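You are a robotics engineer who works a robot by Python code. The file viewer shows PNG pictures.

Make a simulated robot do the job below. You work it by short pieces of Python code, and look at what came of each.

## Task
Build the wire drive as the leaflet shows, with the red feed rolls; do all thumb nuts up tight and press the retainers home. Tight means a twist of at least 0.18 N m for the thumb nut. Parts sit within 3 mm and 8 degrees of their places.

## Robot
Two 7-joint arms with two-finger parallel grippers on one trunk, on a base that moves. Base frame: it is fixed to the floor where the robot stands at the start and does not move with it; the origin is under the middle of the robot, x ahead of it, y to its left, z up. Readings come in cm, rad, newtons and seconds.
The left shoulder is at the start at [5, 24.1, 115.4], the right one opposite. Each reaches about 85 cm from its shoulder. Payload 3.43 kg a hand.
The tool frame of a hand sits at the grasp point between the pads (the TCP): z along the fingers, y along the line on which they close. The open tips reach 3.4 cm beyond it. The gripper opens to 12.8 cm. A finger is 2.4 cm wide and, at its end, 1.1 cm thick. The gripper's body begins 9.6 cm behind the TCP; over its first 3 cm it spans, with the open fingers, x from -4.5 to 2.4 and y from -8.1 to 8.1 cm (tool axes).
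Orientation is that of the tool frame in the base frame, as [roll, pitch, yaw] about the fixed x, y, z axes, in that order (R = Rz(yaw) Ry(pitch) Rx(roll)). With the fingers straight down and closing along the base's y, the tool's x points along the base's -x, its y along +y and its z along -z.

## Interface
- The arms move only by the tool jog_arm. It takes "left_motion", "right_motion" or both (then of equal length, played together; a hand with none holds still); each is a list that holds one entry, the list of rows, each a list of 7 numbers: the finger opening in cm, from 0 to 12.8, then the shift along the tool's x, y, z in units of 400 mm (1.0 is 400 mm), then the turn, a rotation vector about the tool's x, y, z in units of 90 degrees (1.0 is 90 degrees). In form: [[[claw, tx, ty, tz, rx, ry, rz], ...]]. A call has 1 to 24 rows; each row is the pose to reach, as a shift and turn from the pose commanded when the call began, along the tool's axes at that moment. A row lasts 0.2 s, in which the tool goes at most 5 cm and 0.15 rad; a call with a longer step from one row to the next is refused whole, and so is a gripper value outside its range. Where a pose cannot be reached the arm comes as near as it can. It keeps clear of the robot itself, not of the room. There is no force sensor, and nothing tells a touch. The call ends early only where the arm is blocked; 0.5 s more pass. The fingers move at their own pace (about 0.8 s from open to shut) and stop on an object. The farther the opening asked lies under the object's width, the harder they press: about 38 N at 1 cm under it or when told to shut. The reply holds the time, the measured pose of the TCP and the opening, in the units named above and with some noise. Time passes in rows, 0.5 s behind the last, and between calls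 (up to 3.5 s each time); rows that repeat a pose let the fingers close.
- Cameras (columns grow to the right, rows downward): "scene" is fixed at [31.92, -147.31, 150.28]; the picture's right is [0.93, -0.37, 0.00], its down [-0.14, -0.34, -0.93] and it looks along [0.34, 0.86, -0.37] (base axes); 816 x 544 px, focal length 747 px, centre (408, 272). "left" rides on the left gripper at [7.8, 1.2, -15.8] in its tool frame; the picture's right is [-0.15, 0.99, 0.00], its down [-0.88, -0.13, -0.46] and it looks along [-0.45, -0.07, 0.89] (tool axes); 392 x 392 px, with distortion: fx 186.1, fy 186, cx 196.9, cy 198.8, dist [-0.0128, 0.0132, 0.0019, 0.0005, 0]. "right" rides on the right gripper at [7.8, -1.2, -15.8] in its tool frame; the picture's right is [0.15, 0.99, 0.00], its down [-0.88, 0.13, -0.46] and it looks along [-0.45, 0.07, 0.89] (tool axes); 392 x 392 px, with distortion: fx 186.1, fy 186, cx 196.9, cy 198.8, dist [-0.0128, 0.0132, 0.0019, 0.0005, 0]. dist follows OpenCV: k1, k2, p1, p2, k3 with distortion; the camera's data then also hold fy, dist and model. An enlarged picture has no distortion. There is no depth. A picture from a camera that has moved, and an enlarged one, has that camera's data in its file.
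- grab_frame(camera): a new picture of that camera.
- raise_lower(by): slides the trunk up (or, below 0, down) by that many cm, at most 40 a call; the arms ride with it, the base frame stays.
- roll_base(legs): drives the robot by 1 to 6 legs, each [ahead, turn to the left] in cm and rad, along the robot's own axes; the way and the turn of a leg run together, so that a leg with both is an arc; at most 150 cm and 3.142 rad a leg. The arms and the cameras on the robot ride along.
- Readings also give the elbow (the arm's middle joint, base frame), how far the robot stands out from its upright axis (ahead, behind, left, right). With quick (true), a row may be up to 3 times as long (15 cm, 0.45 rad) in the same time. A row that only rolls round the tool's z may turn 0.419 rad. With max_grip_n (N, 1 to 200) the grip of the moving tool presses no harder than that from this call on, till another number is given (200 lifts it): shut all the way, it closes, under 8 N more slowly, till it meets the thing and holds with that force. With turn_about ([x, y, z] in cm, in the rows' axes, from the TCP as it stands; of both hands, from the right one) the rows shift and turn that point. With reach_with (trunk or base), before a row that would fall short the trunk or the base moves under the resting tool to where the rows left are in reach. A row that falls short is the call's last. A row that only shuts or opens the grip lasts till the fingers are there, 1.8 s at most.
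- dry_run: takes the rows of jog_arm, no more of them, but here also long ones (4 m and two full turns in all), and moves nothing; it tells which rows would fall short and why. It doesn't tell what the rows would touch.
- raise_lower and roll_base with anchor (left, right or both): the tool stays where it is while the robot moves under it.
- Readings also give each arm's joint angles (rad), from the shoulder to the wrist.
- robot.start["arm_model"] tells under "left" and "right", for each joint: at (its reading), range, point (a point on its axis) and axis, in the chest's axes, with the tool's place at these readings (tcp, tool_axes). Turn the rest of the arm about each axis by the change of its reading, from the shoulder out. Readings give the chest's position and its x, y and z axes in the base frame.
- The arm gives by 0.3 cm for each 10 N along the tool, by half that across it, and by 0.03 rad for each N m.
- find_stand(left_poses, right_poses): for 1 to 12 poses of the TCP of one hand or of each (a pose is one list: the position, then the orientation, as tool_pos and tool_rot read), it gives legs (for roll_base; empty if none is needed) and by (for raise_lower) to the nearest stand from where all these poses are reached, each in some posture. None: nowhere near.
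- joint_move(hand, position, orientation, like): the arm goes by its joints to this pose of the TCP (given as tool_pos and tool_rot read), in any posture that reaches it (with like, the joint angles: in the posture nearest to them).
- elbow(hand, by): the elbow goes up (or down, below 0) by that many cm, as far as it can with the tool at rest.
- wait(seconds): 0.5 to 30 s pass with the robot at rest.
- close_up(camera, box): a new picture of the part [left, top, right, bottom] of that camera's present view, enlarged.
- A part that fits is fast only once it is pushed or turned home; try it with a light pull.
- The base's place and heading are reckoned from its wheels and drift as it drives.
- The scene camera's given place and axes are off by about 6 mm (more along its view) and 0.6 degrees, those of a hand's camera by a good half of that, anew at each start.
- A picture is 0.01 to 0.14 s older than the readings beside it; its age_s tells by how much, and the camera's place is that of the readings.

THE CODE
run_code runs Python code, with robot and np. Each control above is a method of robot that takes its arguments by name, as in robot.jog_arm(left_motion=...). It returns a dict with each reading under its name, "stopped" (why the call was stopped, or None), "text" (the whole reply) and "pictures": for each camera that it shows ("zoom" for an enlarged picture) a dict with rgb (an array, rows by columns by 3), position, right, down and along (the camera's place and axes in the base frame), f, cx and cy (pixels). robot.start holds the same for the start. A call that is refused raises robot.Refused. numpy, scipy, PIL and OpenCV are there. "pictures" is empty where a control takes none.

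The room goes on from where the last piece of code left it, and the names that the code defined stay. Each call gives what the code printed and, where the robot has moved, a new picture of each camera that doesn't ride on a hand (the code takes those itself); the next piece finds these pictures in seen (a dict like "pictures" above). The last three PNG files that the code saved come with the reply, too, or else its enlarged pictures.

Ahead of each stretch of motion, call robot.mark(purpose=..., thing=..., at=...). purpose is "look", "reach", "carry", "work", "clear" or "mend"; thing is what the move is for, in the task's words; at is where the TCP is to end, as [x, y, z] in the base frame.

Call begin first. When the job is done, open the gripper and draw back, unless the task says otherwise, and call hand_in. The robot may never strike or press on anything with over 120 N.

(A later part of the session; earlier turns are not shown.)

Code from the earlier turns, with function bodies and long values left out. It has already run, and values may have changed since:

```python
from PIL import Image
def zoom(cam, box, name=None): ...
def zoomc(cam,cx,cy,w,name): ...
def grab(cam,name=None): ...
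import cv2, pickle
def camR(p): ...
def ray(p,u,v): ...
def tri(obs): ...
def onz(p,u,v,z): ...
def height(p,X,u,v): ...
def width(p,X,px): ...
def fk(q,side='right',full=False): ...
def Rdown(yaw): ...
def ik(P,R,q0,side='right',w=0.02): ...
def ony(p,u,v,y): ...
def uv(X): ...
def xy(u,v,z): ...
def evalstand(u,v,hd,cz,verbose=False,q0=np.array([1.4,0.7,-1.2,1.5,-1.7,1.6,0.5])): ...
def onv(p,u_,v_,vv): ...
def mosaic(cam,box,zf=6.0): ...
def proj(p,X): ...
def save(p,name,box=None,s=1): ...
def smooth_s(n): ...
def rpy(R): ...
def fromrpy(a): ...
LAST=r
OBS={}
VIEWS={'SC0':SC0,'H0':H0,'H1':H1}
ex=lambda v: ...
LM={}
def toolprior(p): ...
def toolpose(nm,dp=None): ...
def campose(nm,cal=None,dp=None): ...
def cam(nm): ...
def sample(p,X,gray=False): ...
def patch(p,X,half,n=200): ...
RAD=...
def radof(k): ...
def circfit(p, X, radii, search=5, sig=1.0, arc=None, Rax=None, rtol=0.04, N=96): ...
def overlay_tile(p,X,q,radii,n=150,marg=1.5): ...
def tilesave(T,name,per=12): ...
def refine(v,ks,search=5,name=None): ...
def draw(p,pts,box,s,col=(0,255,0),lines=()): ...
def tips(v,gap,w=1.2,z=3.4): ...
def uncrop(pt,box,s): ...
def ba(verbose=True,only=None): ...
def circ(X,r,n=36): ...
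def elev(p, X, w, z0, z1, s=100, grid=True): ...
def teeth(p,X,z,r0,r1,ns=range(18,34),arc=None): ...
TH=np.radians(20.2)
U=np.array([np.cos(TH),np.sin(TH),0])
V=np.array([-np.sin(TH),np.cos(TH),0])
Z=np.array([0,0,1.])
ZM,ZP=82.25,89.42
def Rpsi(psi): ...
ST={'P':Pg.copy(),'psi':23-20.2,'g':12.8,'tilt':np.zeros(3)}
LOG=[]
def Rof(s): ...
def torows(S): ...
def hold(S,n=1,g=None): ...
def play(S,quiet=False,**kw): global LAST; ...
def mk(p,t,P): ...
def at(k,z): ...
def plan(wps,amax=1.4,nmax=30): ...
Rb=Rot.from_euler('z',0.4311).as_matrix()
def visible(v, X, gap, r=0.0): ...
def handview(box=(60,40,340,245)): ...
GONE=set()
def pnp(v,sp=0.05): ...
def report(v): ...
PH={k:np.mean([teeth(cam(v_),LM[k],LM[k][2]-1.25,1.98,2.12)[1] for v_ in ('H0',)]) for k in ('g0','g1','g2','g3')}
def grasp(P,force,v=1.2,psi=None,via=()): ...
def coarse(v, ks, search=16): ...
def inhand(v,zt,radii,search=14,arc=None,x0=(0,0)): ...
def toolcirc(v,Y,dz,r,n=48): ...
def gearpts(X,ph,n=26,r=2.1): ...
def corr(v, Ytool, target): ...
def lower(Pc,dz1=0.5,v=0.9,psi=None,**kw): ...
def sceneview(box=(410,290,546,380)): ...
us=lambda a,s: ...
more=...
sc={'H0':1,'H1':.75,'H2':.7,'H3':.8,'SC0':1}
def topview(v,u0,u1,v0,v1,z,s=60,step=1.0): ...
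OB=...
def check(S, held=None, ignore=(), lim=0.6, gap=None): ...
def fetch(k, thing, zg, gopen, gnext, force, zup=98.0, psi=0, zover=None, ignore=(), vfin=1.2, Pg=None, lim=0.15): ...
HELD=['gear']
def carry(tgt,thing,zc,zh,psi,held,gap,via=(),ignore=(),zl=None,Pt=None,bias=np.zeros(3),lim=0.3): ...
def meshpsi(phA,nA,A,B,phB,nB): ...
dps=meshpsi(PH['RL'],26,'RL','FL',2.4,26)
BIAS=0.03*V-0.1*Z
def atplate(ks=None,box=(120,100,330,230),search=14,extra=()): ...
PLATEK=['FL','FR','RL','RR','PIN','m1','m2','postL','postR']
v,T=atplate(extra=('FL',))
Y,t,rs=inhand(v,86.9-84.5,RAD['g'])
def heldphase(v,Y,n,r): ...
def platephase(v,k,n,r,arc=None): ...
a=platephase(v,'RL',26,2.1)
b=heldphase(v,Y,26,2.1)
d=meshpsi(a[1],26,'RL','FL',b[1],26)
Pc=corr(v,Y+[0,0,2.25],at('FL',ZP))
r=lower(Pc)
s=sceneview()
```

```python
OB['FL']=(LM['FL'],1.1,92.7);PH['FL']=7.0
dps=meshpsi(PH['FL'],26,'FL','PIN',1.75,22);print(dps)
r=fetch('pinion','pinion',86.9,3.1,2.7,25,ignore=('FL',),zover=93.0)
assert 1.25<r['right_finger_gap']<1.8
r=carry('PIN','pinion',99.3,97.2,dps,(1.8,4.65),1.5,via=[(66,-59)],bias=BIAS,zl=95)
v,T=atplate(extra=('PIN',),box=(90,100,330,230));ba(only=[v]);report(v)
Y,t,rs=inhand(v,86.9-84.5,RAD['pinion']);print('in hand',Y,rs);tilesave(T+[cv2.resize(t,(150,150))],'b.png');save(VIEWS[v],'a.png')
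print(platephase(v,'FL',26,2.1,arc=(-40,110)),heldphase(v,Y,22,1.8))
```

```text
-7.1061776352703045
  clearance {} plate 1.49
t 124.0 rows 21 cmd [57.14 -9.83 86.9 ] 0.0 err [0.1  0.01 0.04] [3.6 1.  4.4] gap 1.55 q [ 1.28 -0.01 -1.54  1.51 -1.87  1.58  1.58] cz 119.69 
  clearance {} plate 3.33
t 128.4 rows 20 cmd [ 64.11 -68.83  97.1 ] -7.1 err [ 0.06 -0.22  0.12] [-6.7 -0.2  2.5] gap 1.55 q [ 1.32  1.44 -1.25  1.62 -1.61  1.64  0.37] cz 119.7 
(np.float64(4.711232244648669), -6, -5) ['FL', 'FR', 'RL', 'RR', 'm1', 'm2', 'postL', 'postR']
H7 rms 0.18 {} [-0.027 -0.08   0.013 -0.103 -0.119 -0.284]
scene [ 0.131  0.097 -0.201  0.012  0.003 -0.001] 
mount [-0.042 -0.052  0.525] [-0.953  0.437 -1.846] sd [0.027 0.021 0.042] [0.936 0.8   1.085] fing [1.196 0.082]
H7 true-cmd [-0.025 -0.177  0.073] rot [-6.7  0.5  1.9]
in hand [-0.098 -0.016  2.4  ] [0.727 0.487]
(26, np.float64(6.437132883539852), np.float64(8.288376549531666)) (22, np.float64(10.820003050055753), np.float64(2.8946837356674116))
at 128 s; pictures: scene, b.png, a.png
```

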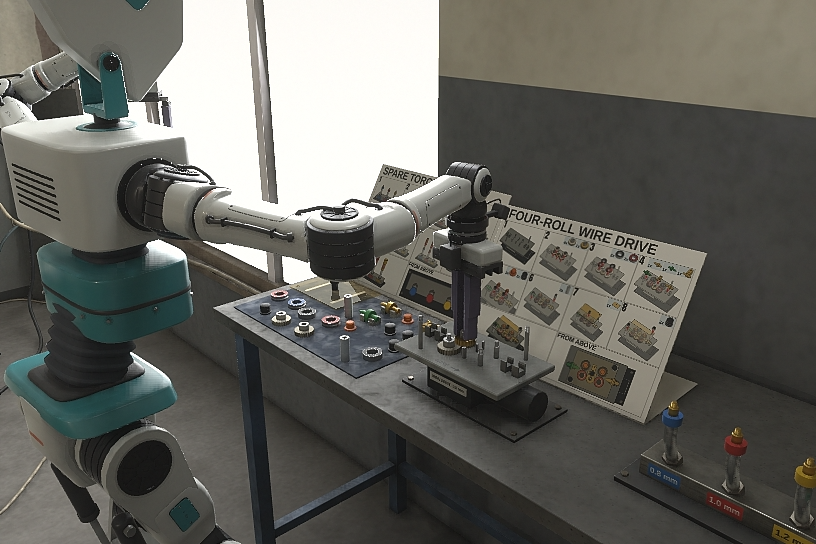

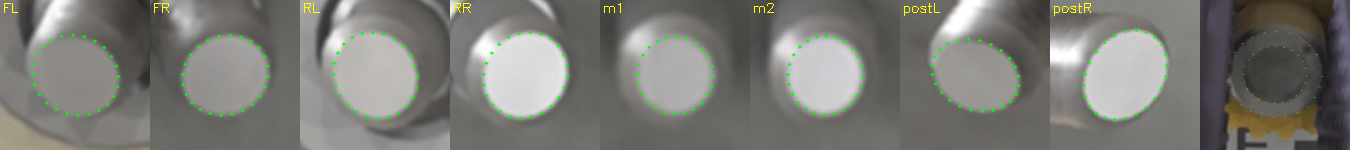

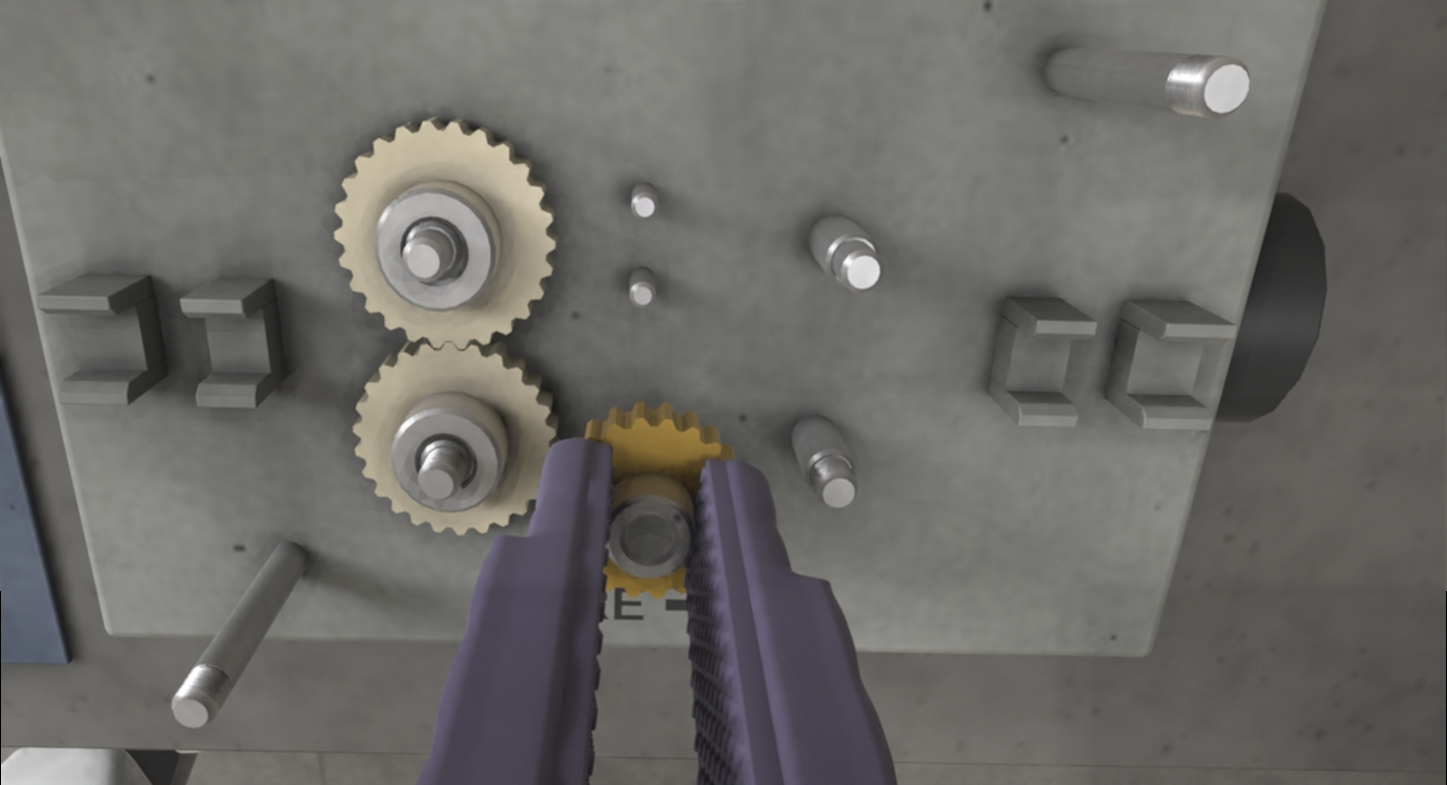

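```python
def approach(Pc,v=0.8,**kw):
    return play(plan([dict(P=Pc,v=v,**kw)],amax=0.7))
Yb=Y+[0,0,2.25]
r=approach(corr(v,Yb,LM['PIN']+0.15*Z))
v,T=atplate(extra=('PIN',),box=(90,100,330,230),search=10);pnp(v);report(v)
P,R=toolpose(v);print('off',uv(P+R@Yb-LM['PIN']))
```

```text
t 129.3 rows 3 cmd [ 64.26 -68.64  96.17] -7.1 err [0.11 0.01 0.02] [-6.7 -0.2  2.5] gap 1.55 q [ 1.3   1.43 -1.26  1.62 -1.61  1.61  0.38] cz 119.69 
(np.float64(4.8198518034590325), 1, 1) ['FL', 'FR', 'RL', 'RR', 'm1', 'm2', 'postL', 'postR']
H8 pnp [ 0.019  0.014 -0.004] [ 0. -0. -0.] {'FL': (-0.3, -0.6), 'FR': (0.1, 0.0), 'RL': (1.1, 3.4), 'RR': (-0.2, -0.1), 'm1': (-0.4, -0.2), 'm2': (-0.0, -0.3), 'postL': (-0.4, -0.1), 'postR': (0.2, -0.1)}
H8 true-cmd [0.075 0.017 0.006] rot [-5.7  0.6  2.1]
off [0.1   0.198 0.083]
at 129 s; pictures: scene, 213_zoom.png, 214_zoom.png, 215_zoom.png
```

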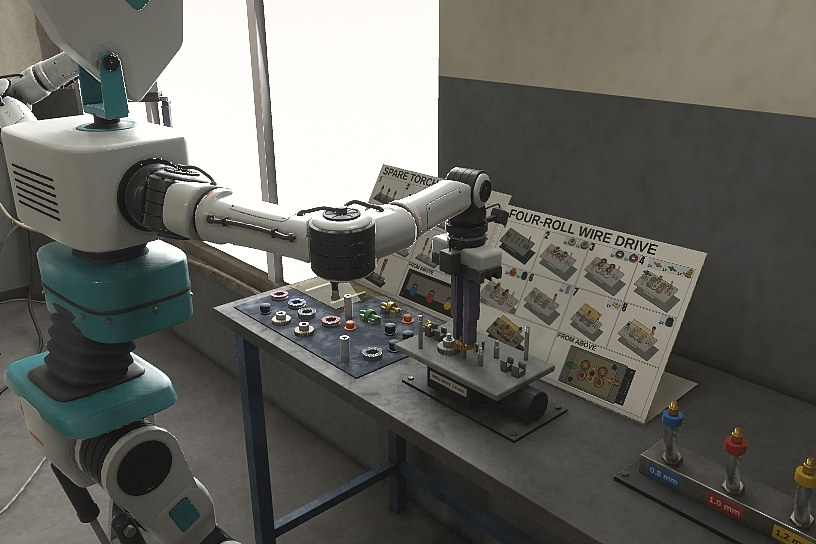

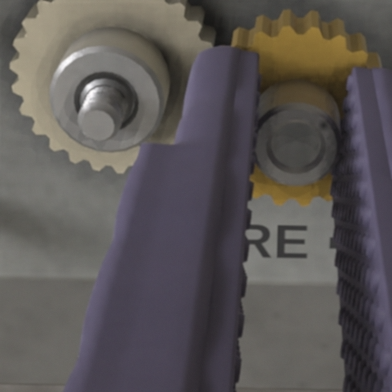

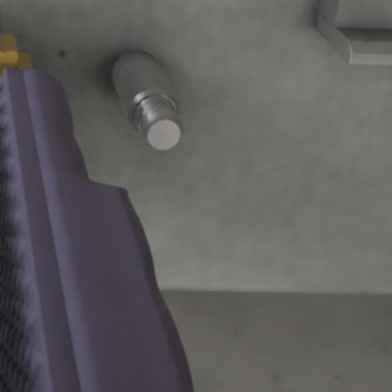

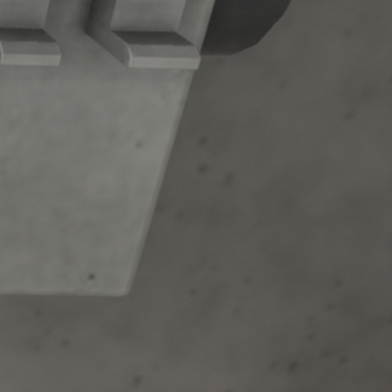

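```python
Image.new('RGB',(8,8)).save('a.png')
for s_,e,er,q,c in LOG[17:]:
    P,R=fk(np.array(q));P=Rb@P+np.array([25.46,-12.8,120.0])
    print(uv(s_[:3]).round(1),'err',uv(e).round(2),'fk(no chest)',uv(P-s_[:3]).round(2),(uv(er)*1000).round(1),'chest',uv(np.array(c)-[25.46,-12.8,120.0]).round(2))
for n in VIEWS:
    if 'cmd' in VIEWS[n]: report(n)
print(LAST['text'])
```

```text
[ 64.3 -40.5  89.6] err [0.1  0.   0.05] fk(no chest) [ 0.04 -0.04  0.16] [-0.6 -1.   3.4] chest [-0.01 -0.01  0.  ]
[ 64.3 -40.5  86.9] err [ 0.14  0.04 -0.01] fk(no chest) [-0.02  0.02  0.17] [-0.6 -1.   3.4] chest [-0.01 -0.01  0.  ]
[ 68.2 -65.2  98.3] err [0.07 0.11 0.15] fk(no chest) [ 0.02 -0.07  0.07] [-2.6 -1.   4.4] chest [0.11 0.03 0.06]
[ 68.2 -65.   94. ] err [ 0.09 -0.08  0.1 ] fk(no chest) [-0.04  0.02 -0.04] [-0.6 -1.   3.4] chest [0.09 0.04 0.06]
[ 68.2 -65.   94. ] err [ 0.1  -0.07  0.1 ] fk(no chest) [-0.06 -0.03 -0.03] [-2.6 -1.   3.4] chest [0.1  0.04 0.06]
[ 55.8 -35.5  86.9] err [ 0.16  0.03 -0.02] fk(no chest) [ 0.06 -0.16  0.18] [-1.6 -0.   1.4] chest [ 0.11  0.03 -0.18]
[ 64.1 -65.   98.3] err [-0.06 -0.01  0.19] fk(no chest) [-0.05 -0.04 -0.25] [-0.9  5.9  0.1] chest [ 0.21 -0.03  0.24]
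[ 64.3 -65.   94. ] err [-0.02  0.01  0.16] fk(no chest) [-0.06 -0.06 -0.18] [-0.7  4.   0.1] chest [ 0.2  -0.02  0.24]
[ 64.3 -65.   94. ] err [ 0.19 -0.18  0.13] fk(no chest) [ 0.04 -0.08 -0.19] [-0.7  4.   0.1] chest [ 0.22 -0.02  0.24]
[57.1 -9.8 86.9] err [0.1  0.01 0.04] fk(no chest) [-0.03 -0.02  0.36] [3.6 1.  4.4] chest [ 0.07 -0.08 -0.31]
[ 64.1 -68.8  97.1] err [ 0.06 -0.22  0.12] fk(no chest) [-0.05 -0.23  0.43] [-6.7 -0.2  2.5] chest [ 0.06 -0.09 -0.3 ]
[ 64.3 -68.6  96.2] err [0.11 0.01 0.02] fk(no chest) [ 0.08 -0.1   0.39] [-6.7 -0.2  2.5] chest [ 0.08 -0.08 -0.31]
H2 true-cmd [-0.001  0.013  0.084] rot [-1.4 -0.1  4. ]
H3 true-cmd [0.027 0.024 0.114] rot [-2.7 -0.5  3.8]
H5 true-cmd [-0.004  0.004  0.039] rot [-0.7  5.9 -0. ]
H7 true-cmd [-0.025 -0.177  0.073] rot [-6.7  0.5  1.9]
H8 true-cmd [0.075 0.017 0.006] rot [-5.7  0.6  2.1]
t: 129.3
left_tool_pos: [37.64, 34.34, 116.87]
left_tool_rot: [-3.141, 0.0, -1.849]
left_finger_gap: 12.82
left_joint angles: [2.702, 1.356, -2.072, 2.026, -1.086, 2.014, -1.56]
left_elbow: [11.43, 40.15, 127.04]
right_tool_pos: [84.11, -42.19, 96.19]
right_tool_rot: [3.135, -0.001, 0.231]
right_finger_gap: 1.55
right_joint angles: [1.299, 1.433, -1.26, 1.62, -1.613, 1.614, 0.38]
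right_elbow: [58.99, -57.45, 118.63]
right joints allow a turn about the tool's z of: [2.618, -3.316]
trunk travel left (down, up): [-37.0, 3.1]
robot x, y, heading: [25.39, -12.51, 0.43]
stands out: [50.9, 28.0, 60.6, 59.9]
chest position: [25.56, -12.85, 119.69]
chest axes: [[0.9085, 0.4178, -0.0001], [-0.4178, 0.9085, 0.0001], [0.0001, 0.0, 1.0]]
at 129 s; pictures: a.png
```

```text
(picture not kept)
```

```python
EMEAN=0.02*U+0.0*V+0.05*Z
def corr(v,Ytool,target,w=0.4):
    P,R=toolpose(v);e=P-VIEWS[v]['cmd']['P']
    return np.array(target)-R@np.array(Ytool)-(w*e+(1-w)*EMEAN)
Pc=corr(v,Yb,at('PIN',ZP),0.5);print(uv(Pc))
S=plan([dict(P=np.r_[Pc[:2],ST['P'][2]],v=.3,r=0),dict(P=np.r_[Pc[:2],ST['P'][2]-0.4],v=.3,r=0),dict(P=Pc,v=.7)],amax=0.7);r=play(S)
s=sceneview();save(VIEWS[s],'a.png',box=(150,100,650,450),s=2)
```

```text
[ 64.184 -68.834  94.042]
t 130.8 rows 6 cmd [ 64.18 -68.83  94.04] -7.1 err [ 0.06 -0.1   0.04] [ 0.2 -3.1  2.5] gap 1.55 q [ 1.26  1.44 -1.28  1.62 -1.61  1.55  0.37] cz 119.69
at 131 s; pictures: scene, a.png
```

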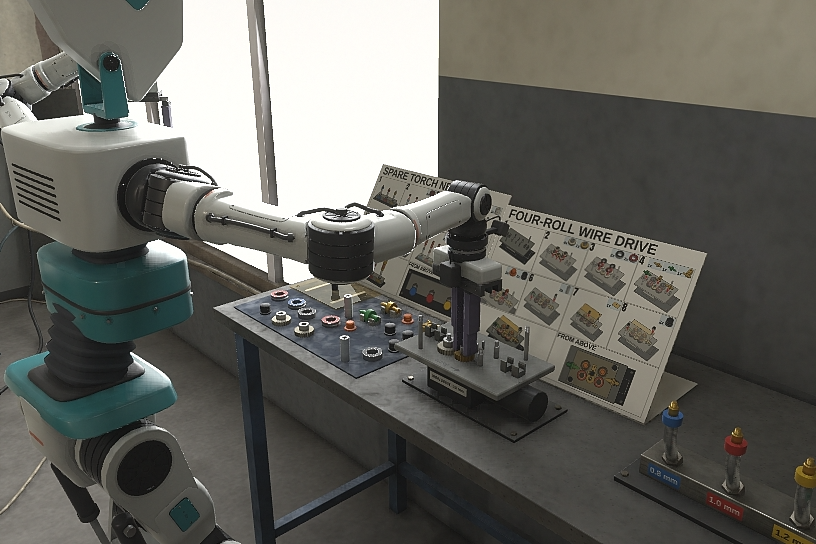

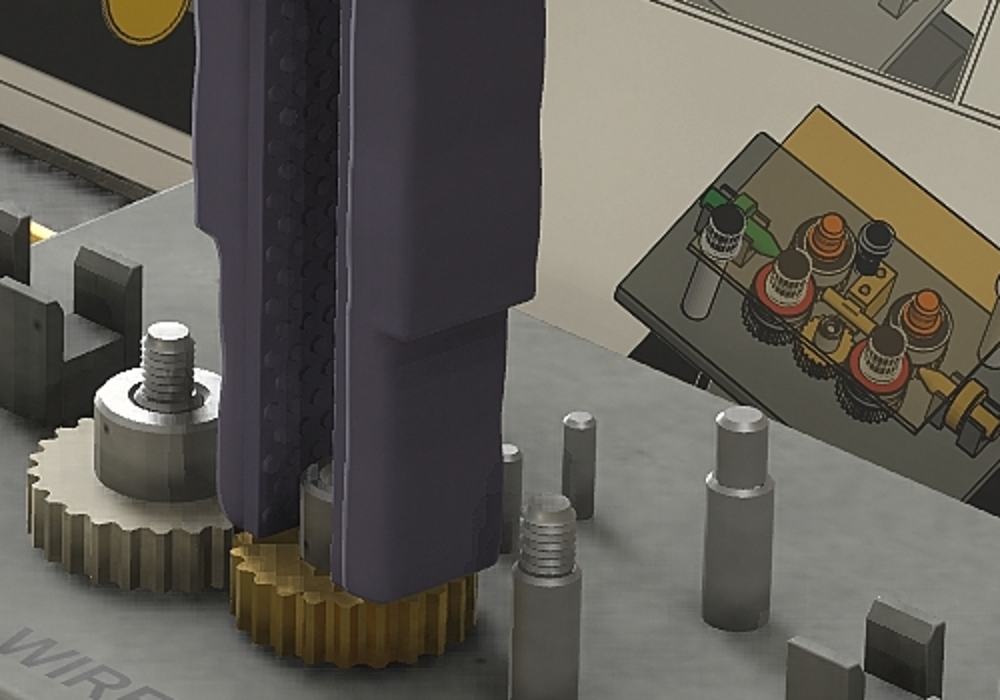

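```python
OBS.pop('H8');OB['PIN']=(LM['PIN'],.8,91.67);PH['PIN']=10.9
GB=-0.07*U
dps=meshpsi(PH['PIN'],22,'PIN','FR',PH['g1']+0.15,26);print(dps)
r=fetch('g1','gear',86.9,2.4,3.3,25,ignore=('PIN',),Pg=at('g1',86.9)+GB)
assert 1.8<r['right_finger_gap']<2.4
r=carry('FR','gear',99.4,98.2,dps,(2.1,4.65),2.1,via=[(66,-59)],bias=-EMEAN,zl=95)
def hoverlook(tgt,zt,radii,box=(90,100,330,230),arc=None):
    v,T=atplate(extra=(tgt,),box=box);pnp(v);report(v);OBS.pop(v)
    Y,t,rs=inhand(v,zt,radii,arc=arc);print('in hand',Y,rs);tilesave(T+[cv2.resize(t,(150,150))],'b.png');save(VIEWS[v],'a.png');return v,Y
v,Y=hoverlook('FR',2.4,RAD['g'])
```

```text
-2.52099891734861
  clearance {'postL': -0.32, 'FL': 0.24} plate 1.52
Traceback (most recent call last):
  File "code38", line 5, in <module>
    r=fetch('g1','gear',86.9,2.4,3.3,25,ignore=('PIN',),Pg=at('g1',86.9)+GB)
  File "code32", line 32, in fetch
    assert check(S,ignore=(k,)+tuple(ignore))>lim
           ^^^^^^^^^^^^^^^^^^^^^^^^^^^^^^^^^^^^^^
AssertionError
at 132 s; pictures: scene
```

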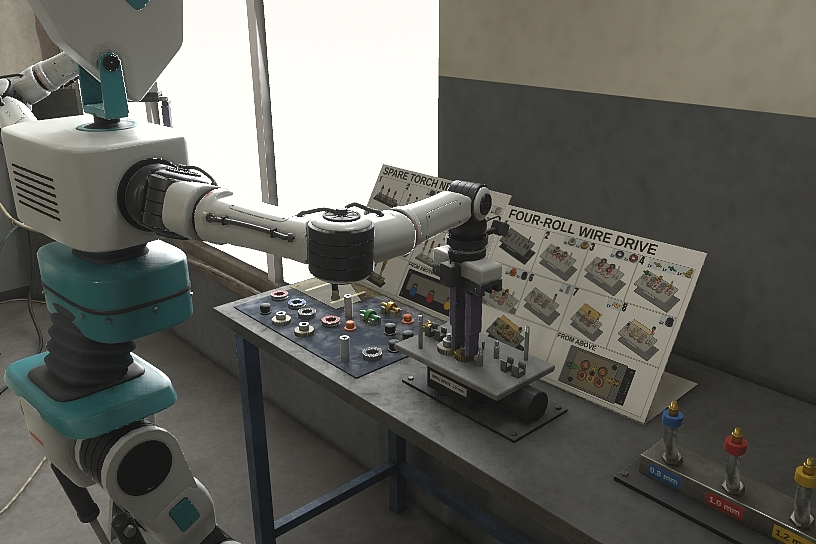

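```python
def fetch(k,thing,zg,gopen,gnext,force,zup=98.0,psi=0,zover=None,ignore=(),vfin=1.2,Pg=None,lim=0.15,via=((65.5,-59),),close=True):
    P0=ST['P'].copy();Pg=at(k,zg)+GB if Pg is None else Pg;g0=ST['g'];ST['g']=gopen
    try:
        W=[dict(P=np.r_[P0[:2],zup],r=2.0,v=3)]+[dict(P=xy(a,b,zup),r=3,psi=ST['psi']+(psi-ST['psi'])*0.25) for a,b in via]
        S=plan(W+[dict(P=np.r_[Pg[:2],zover or zg+6.5],psi=psi,g=gnext,r=3),dict(P=Pg+[0,0,2.0],v=3,r=0),dict(P=Pg,v=vfin)],nmax=46)
        assert check(S,ignore=(k,)+tuple(ignore))>lim
    finally: ST['g']=g0
    if g0!=gopen:
        mk('clear',HELD[0],np.r_[P0[:2],zup]);play(hold(None,1,g=gopen),quiet=True)
    mk('reach',thing,Pg)
    if close: S=hold(hold(S,1),1,g=0)
    r=play(S,max_grip_n=force);HELD[0]=thing
    if close: GONE.add(k)
    return r
r=fetch('g1','gear',86.9,2.4,3.3,25,ignore=('PIN',))
assert 1.8<r['right_finger_gap']<2.4
r=carry('FR','gear',99.4,98.2,dps,(2.1,4.65),2.1,via=[(66,-59)],bias=-EMEAN,zl=95)
def hoverlook(tgt,zt,radii,box=(90,100,330,230),arc=None):
    v,T=atplate(extra=(tgt,),box=box);pnp(v);report(v);OBS.pop(v)
    Y,t,rs=inhand(v,zt,radii,arc=arc);print('in hand',Y,rs);tilesave(T+[cv2.resize(t,(150,150))],'b.png');save(VIEWS[v],'a.png');return v,Y
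v,Y=hoverlook('FR',2.4,RAD['g'],box=(60,100,300,230))
```

```text
clearance {'FL': 0.23} plate 1.52
t 136.4 rows 18 cmd [ 57.3  -29.17  86.9 ] 0.0 err [ 0.14 -0.05  0.  ] [-0.6  6.   3.4] gap 2.11 q [ 1.18  0.62 -1.46  2.02 -1.9   1.6   1.46] cz 120.11 
  clearance {} plate 4.34
t 139.9 rows 16 cmd [ 64.11 -72.63  98.15] -2.5 err [0.16 0.07 0.01] [0.7 2.  1.4] gap 2.11 q [ 1.25  1.45 -1.16  1.51 -1.62  1.67  0.17] cz 120.11 
(np.float64(4.225869343660847), 1, 1) ['FL', 'RL', 'RR', 'PIN', 'm1', 'm2', 'postL', 'postR']
H10 pnp [0.049 0.001 0.087] [ 0.2 -0.1  0. ] {'FL': (-0.2, -0.1), 'RL': (-0.3, -0.0), 'RR': (0.0, 0.0), 'PIN': (0.3, 0.1), 'm1': (-0.1, -0.1), 'm2': (0.1, 0.0), 'postL': (-0.1, 0.2), 'postR': (0.2, -0.2)}
H10 true-cmd [0.127 0.038 0.092] rot [0.2 1.6 1.4]
in hand [ 0.031 -0.001  2.4  ] [1.017 0.597]
at 140 s; pictures: scene, b.png, a.png
```

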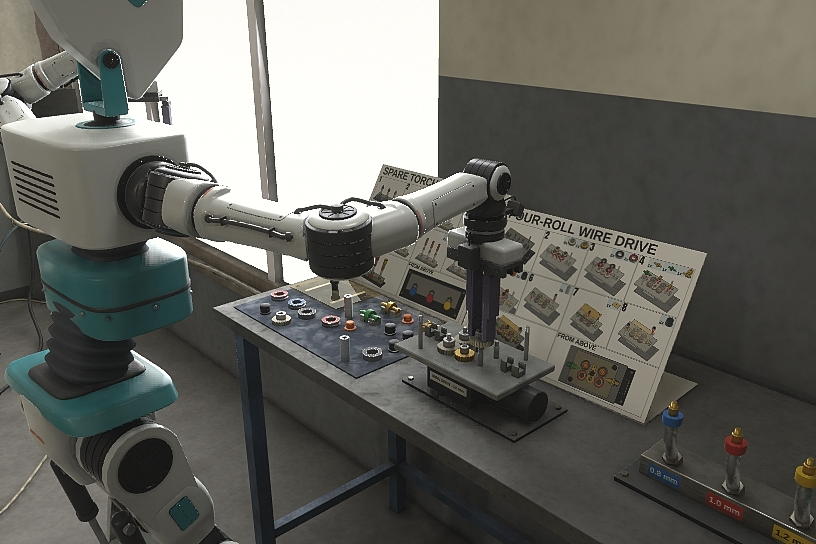

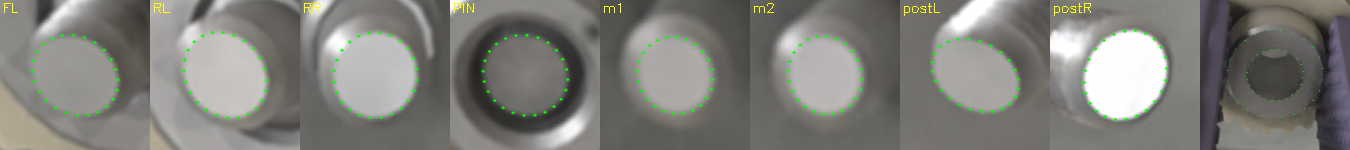

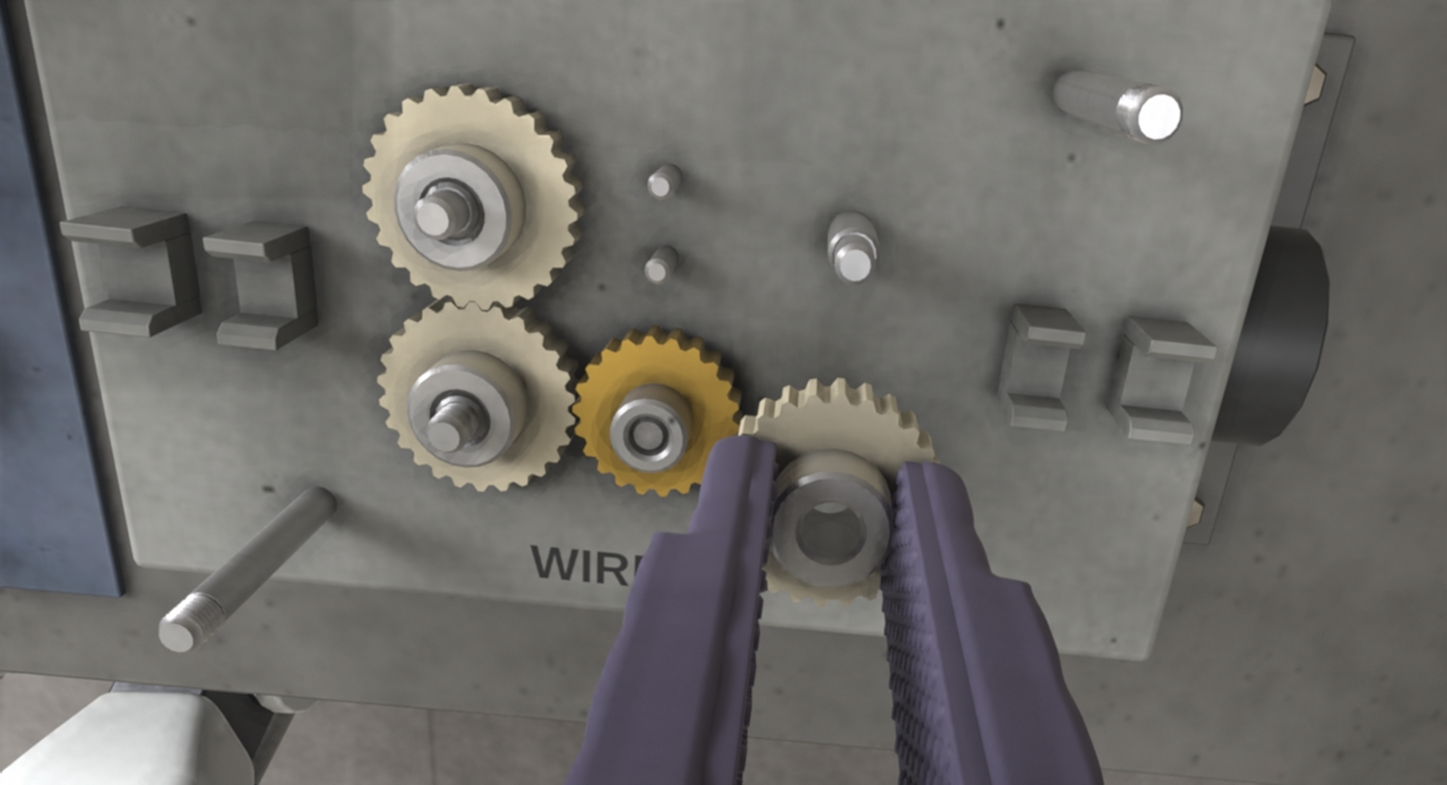

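```python
EMEAN=0.04*U+0.0*V+0.07*Z
Pc=corr(v,Y+[0,0,2.25],at('FR',ZP));print(uv(Pc))
r=lower(Pc);assert abs(LOG[-1][1][2])<0.3
s=sceneview();save(VIEWS[s],'c.png',box=(150,100,650,450),s=2)
OB['FR']=(LM['FR'],1.1,92.7);PH['FR']=PH['g1']+0.15+dps
dps=meshpsi(PH['FR'],26,'FR','RR',PH['g0']+0.15,26);print(dps)
r=fetch('g0','gear',86.9,3.0,3.3,25,ignore=('FR',))
assert 1.8<r['right_finger_gap']<2.4
r=carry('RR','gear',99.4,98.2,dps,(2.1,4.65),2.1,via=[(66.5,-59)],bias=-EMEAN,zl=95)
v,Y=hoverlook('RR',2.4,RAD['g'],box=(60,100,300,230))
```

```text
[ 64.037 -72.645  93.991]
t 141.4 rows 6 cmd [ 64.04 -72.64  93.99] -2.5 err [0.08 0.03 0.01] [0.7 2.  1.4] gap 2.11 q [ 1.17  1.45 -1.2   1.51 -1.61  1.54  0.17] cz 120.11 
-2.5353654419082936
  clearance {'PIN': 0.35} plate 2.48
t 147.3 rows 21 cmd [ 56.78 -21.28  86.9 ] 0.0 err [ 0.06 -0.15  0.03] [-2.6  2.   2.4] gap 2.12 q [ 1.22  0.36 -1.49  1.88 -1.89  1.62  1.57] cz 119.56 
  clearance {} plate 4.36
t 151.3 rows 18 cmd [ 68.19 -72.61  98.13] -2.5 err [ 0.06 -0.03  0.04] [-1.4  5.1  3.7] gap 2.12 q [ 1.32  1.31 -1.18  1.32 -1.67  1.7   0.12] cz 120.12 
(np.float64(4.153593530900028), -3, -1) ['FL', 'FR', 'RL', 'm1', 'm2', 'postR']
H12 pnp [ 0.    -0.052  0.027] [-0.1 -0.1 -0. ] {'FL': (0.2, 0.1), 'FR': (0.4, 0.7), 'RL': (-0.4, 0.1), 'm1': (0.1, -0.5), 'm2': (0.1, -0.5), 'postR': (-0.1, 0.2)}
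H12 true-cmd [ 0.03  -0.068  0.047] rot [-1.3  4.9  2.6]
in hand [ 0.102 -0.01   2.4  ] [1.004 0.611]
at 151 s; pictures: scene, c.png, b.png, a.png
```

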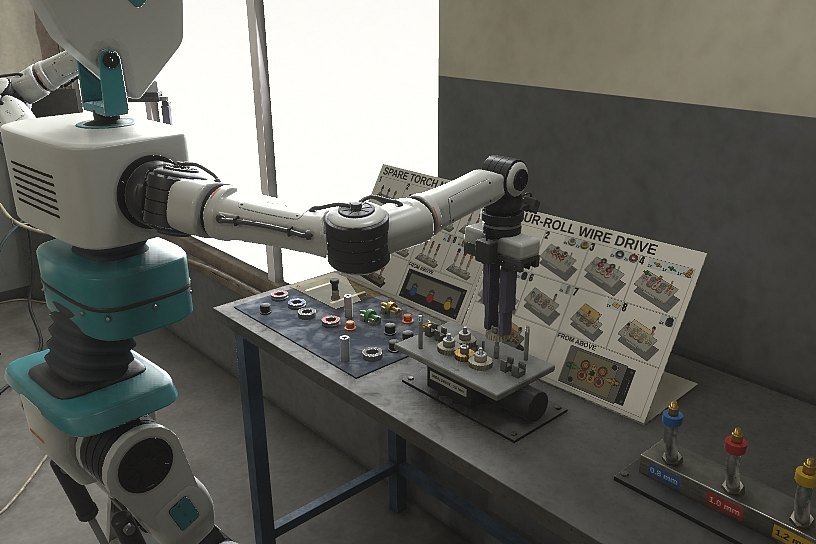

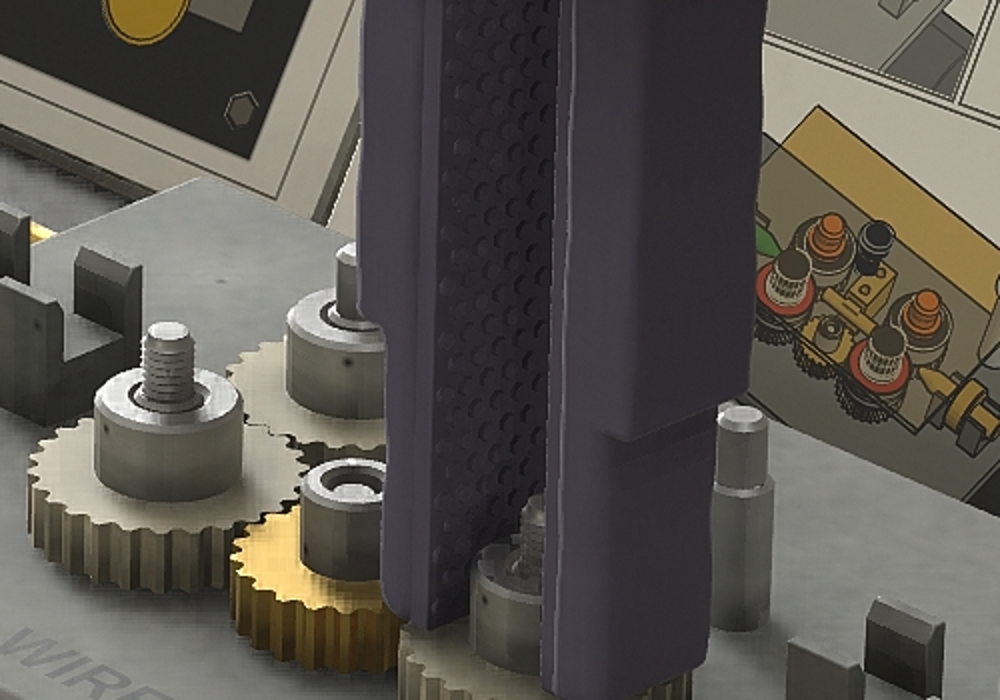

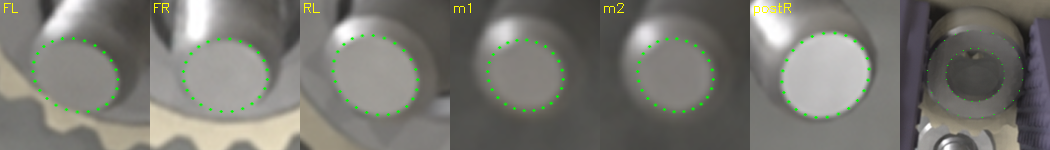

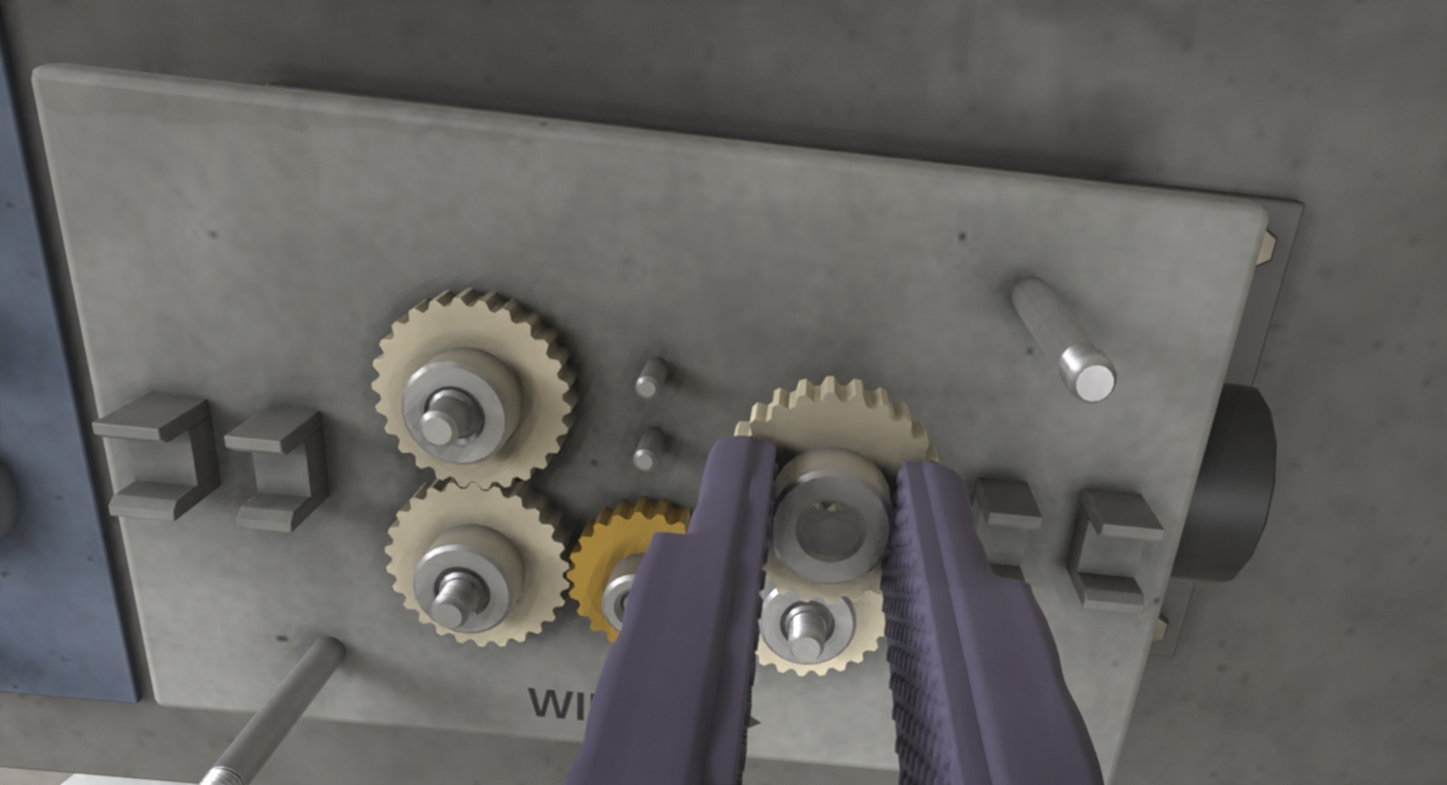

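```python
Pc=corr(v,Y+[0,0,2.25],at('RR',ZP));print(uv(Pc))
r=lower(Pc);assert abs(LOG[-1][1][2])<0.3
s=sceneview((420,310,556,400));save(VIEWS[s],'c.png',box=(100,0,700,450),s=2);OB['RR']=(LM['RR'],1.1,92.7)
X,e=tri([(cam('H1'),*us((449,65),.75)),(cam('H0'),1389,748)]);print('hole',uv(X),e)
X,e=tri([(cam('SC0'),406,97),(cam('H0'),1767,640)]);print('hole',uv(X),e)
save(np.hstack([topview('H1',60,83,-30,-6,83.45,40,2),topview('SC0',60,83,-30,-6,83.45,40,2)]),'a.png')
```

```text
[ 68.118 -72.586  94.01 ]
t 152.8 rows 6 cmd [ 68.12 -72.59  94.01] -2.5 err [-0.01 -0.07  0.16] [-1.4  5.1  3.7] gap 2.12 q [ 1.23  1.31 -1.21  1.33 -1.66  1.58  0.12] cz 120.12 
hole [ 79.958 -24.427  83.273] [0.027 0.027]
hole [69.326 -9.101 83.789] [0.036 0.036]
at 153 s; pictures: scene, c.png, a.png
```

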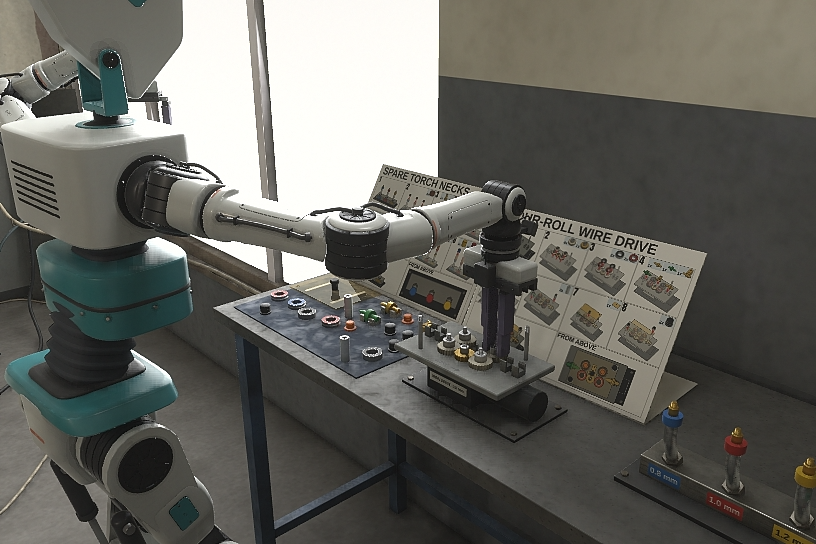

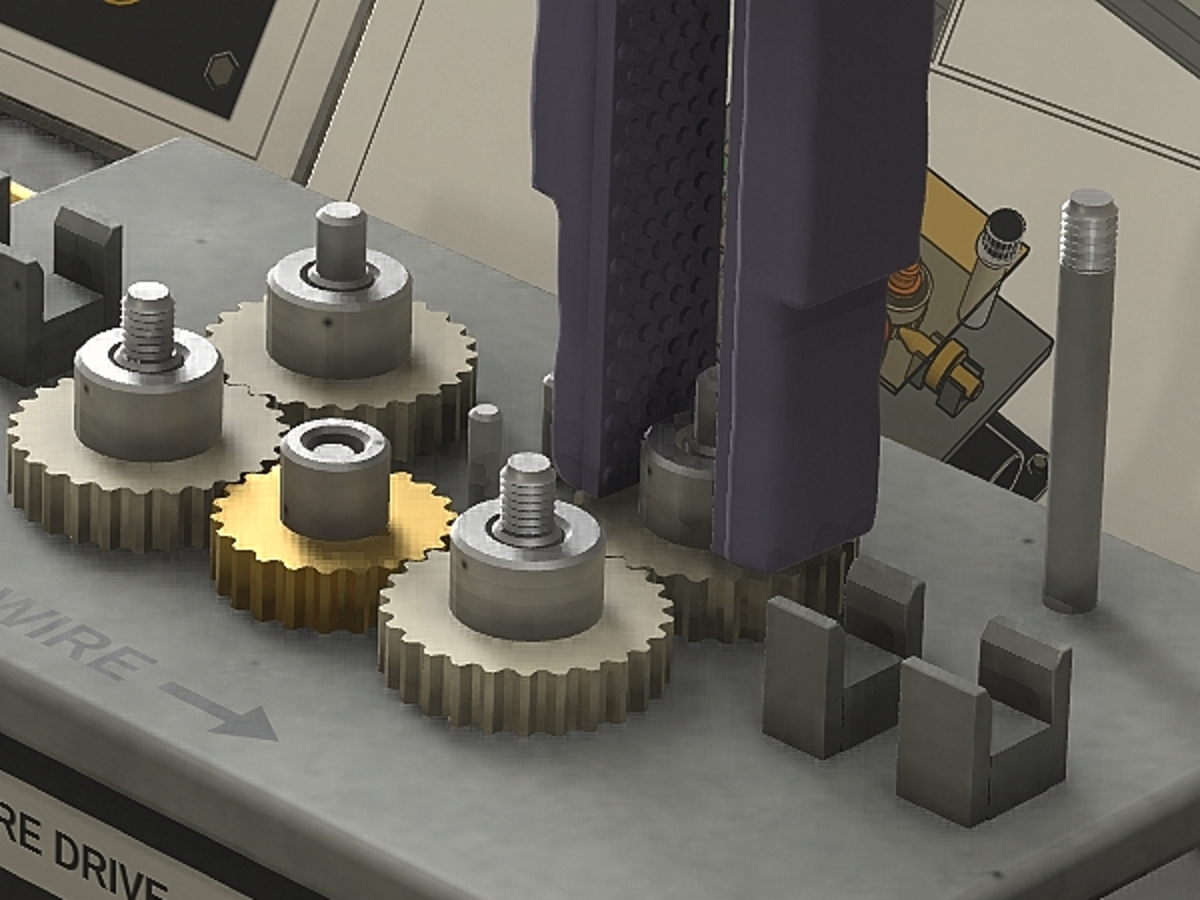

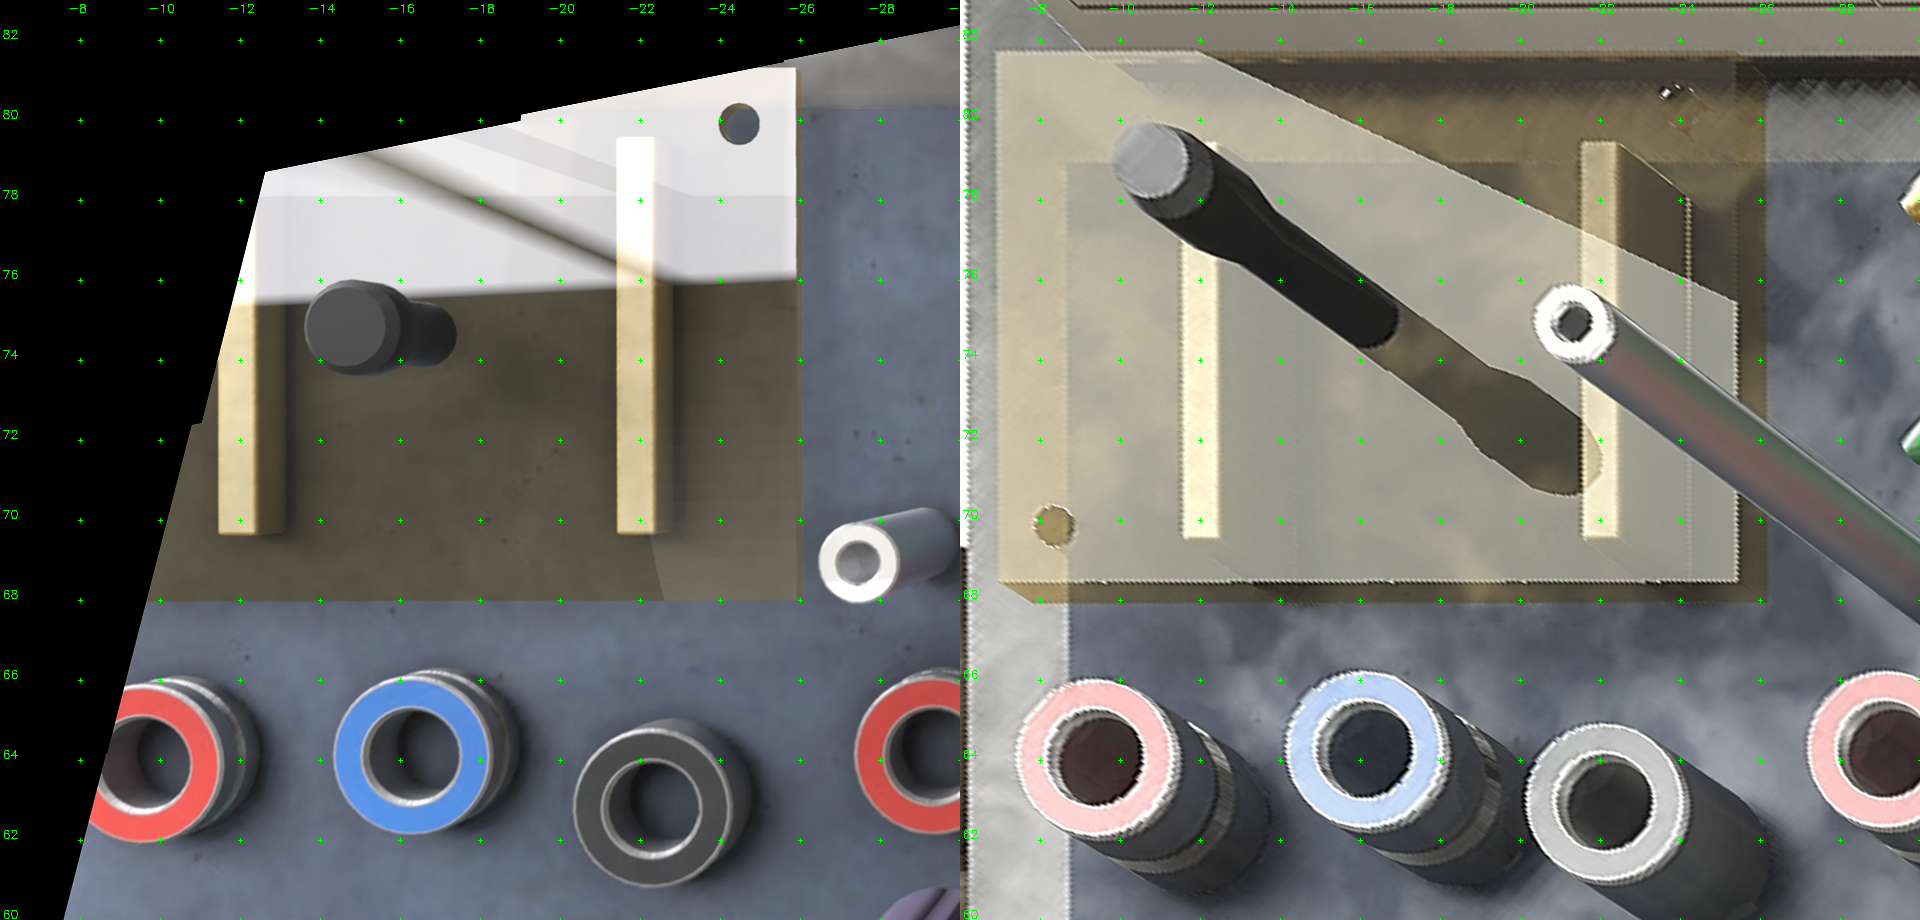

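```python
for i,vv in enumerate(np.arange(-8.3,-26,-1.0)): OB['cover%d'%i]=(xy(68.7,vv,0),.7,83.75)
GB=-0.04*U
r=fetch('red1','red feed roll',86.0,3.0,4.9,25,psi=-45,ignore=('RR',),via=((66.5,-59),),zover=93.5)
assert 3.6<r['right_finger_gap']<4.2
r=carry('FR','red feed roll',98.3,96.9,-45,(2.0,3.75),3.9,via=[(66.5,-59)],bias=-EMEAN,zl=95,ignore=('FR',))
RAD['red']=(1.93,1.235)
v,Y=hoverlook('FR',2.5,RAD['red'],box=(40,60,300,240))
```

```text
clearance {} plate 2.42
t 158.2 rows 19 cmd [ 64.08 -29.33  86.  ] -45.0 err [ 0.1   0.1  -0.09] [ 1.1 -2.5 -1.2] gap 3.82 q [ 1.18  0.56 -1.41  1.76 -1.9   1.58  2.04] cz 119.89 
  clearance {} plate 3.96
t 161.8 rows 16 cmd [ 64.09 -72.63  96.83] -45.0 err [ 0.09 -0.01 -0.05] [ 2.5 -4.  -1.2] gap 3.82 q [ 1.2   1.45 -1.14  1.51 -1.62  1.63  0.91] cz 119.89 
(np.float64(4.66894077133181), 1, 4) ['RL', 'RR', 'm1', 'm2', 'postR']
H14 pnp [ 0.053 -0.017 -0.015] [-0.3  0.1  0.5] {'RL': (-0.4, 0.6), 'RR': (-0.5, -0.1), 'm1': (0.5, -0.3), 'm2': (2.0, -0.3), 'postR': (-0.5, -0.1)}
H14 true-cmd [ 0.098 -0.023 -0.04 ] rot [ 2.9 -2.8 -0.3]
in hand [ 0.046 -0.003  2.5  ] [1.921 1.243]
at 162 s; pictures: scene, b.png, a.png
```

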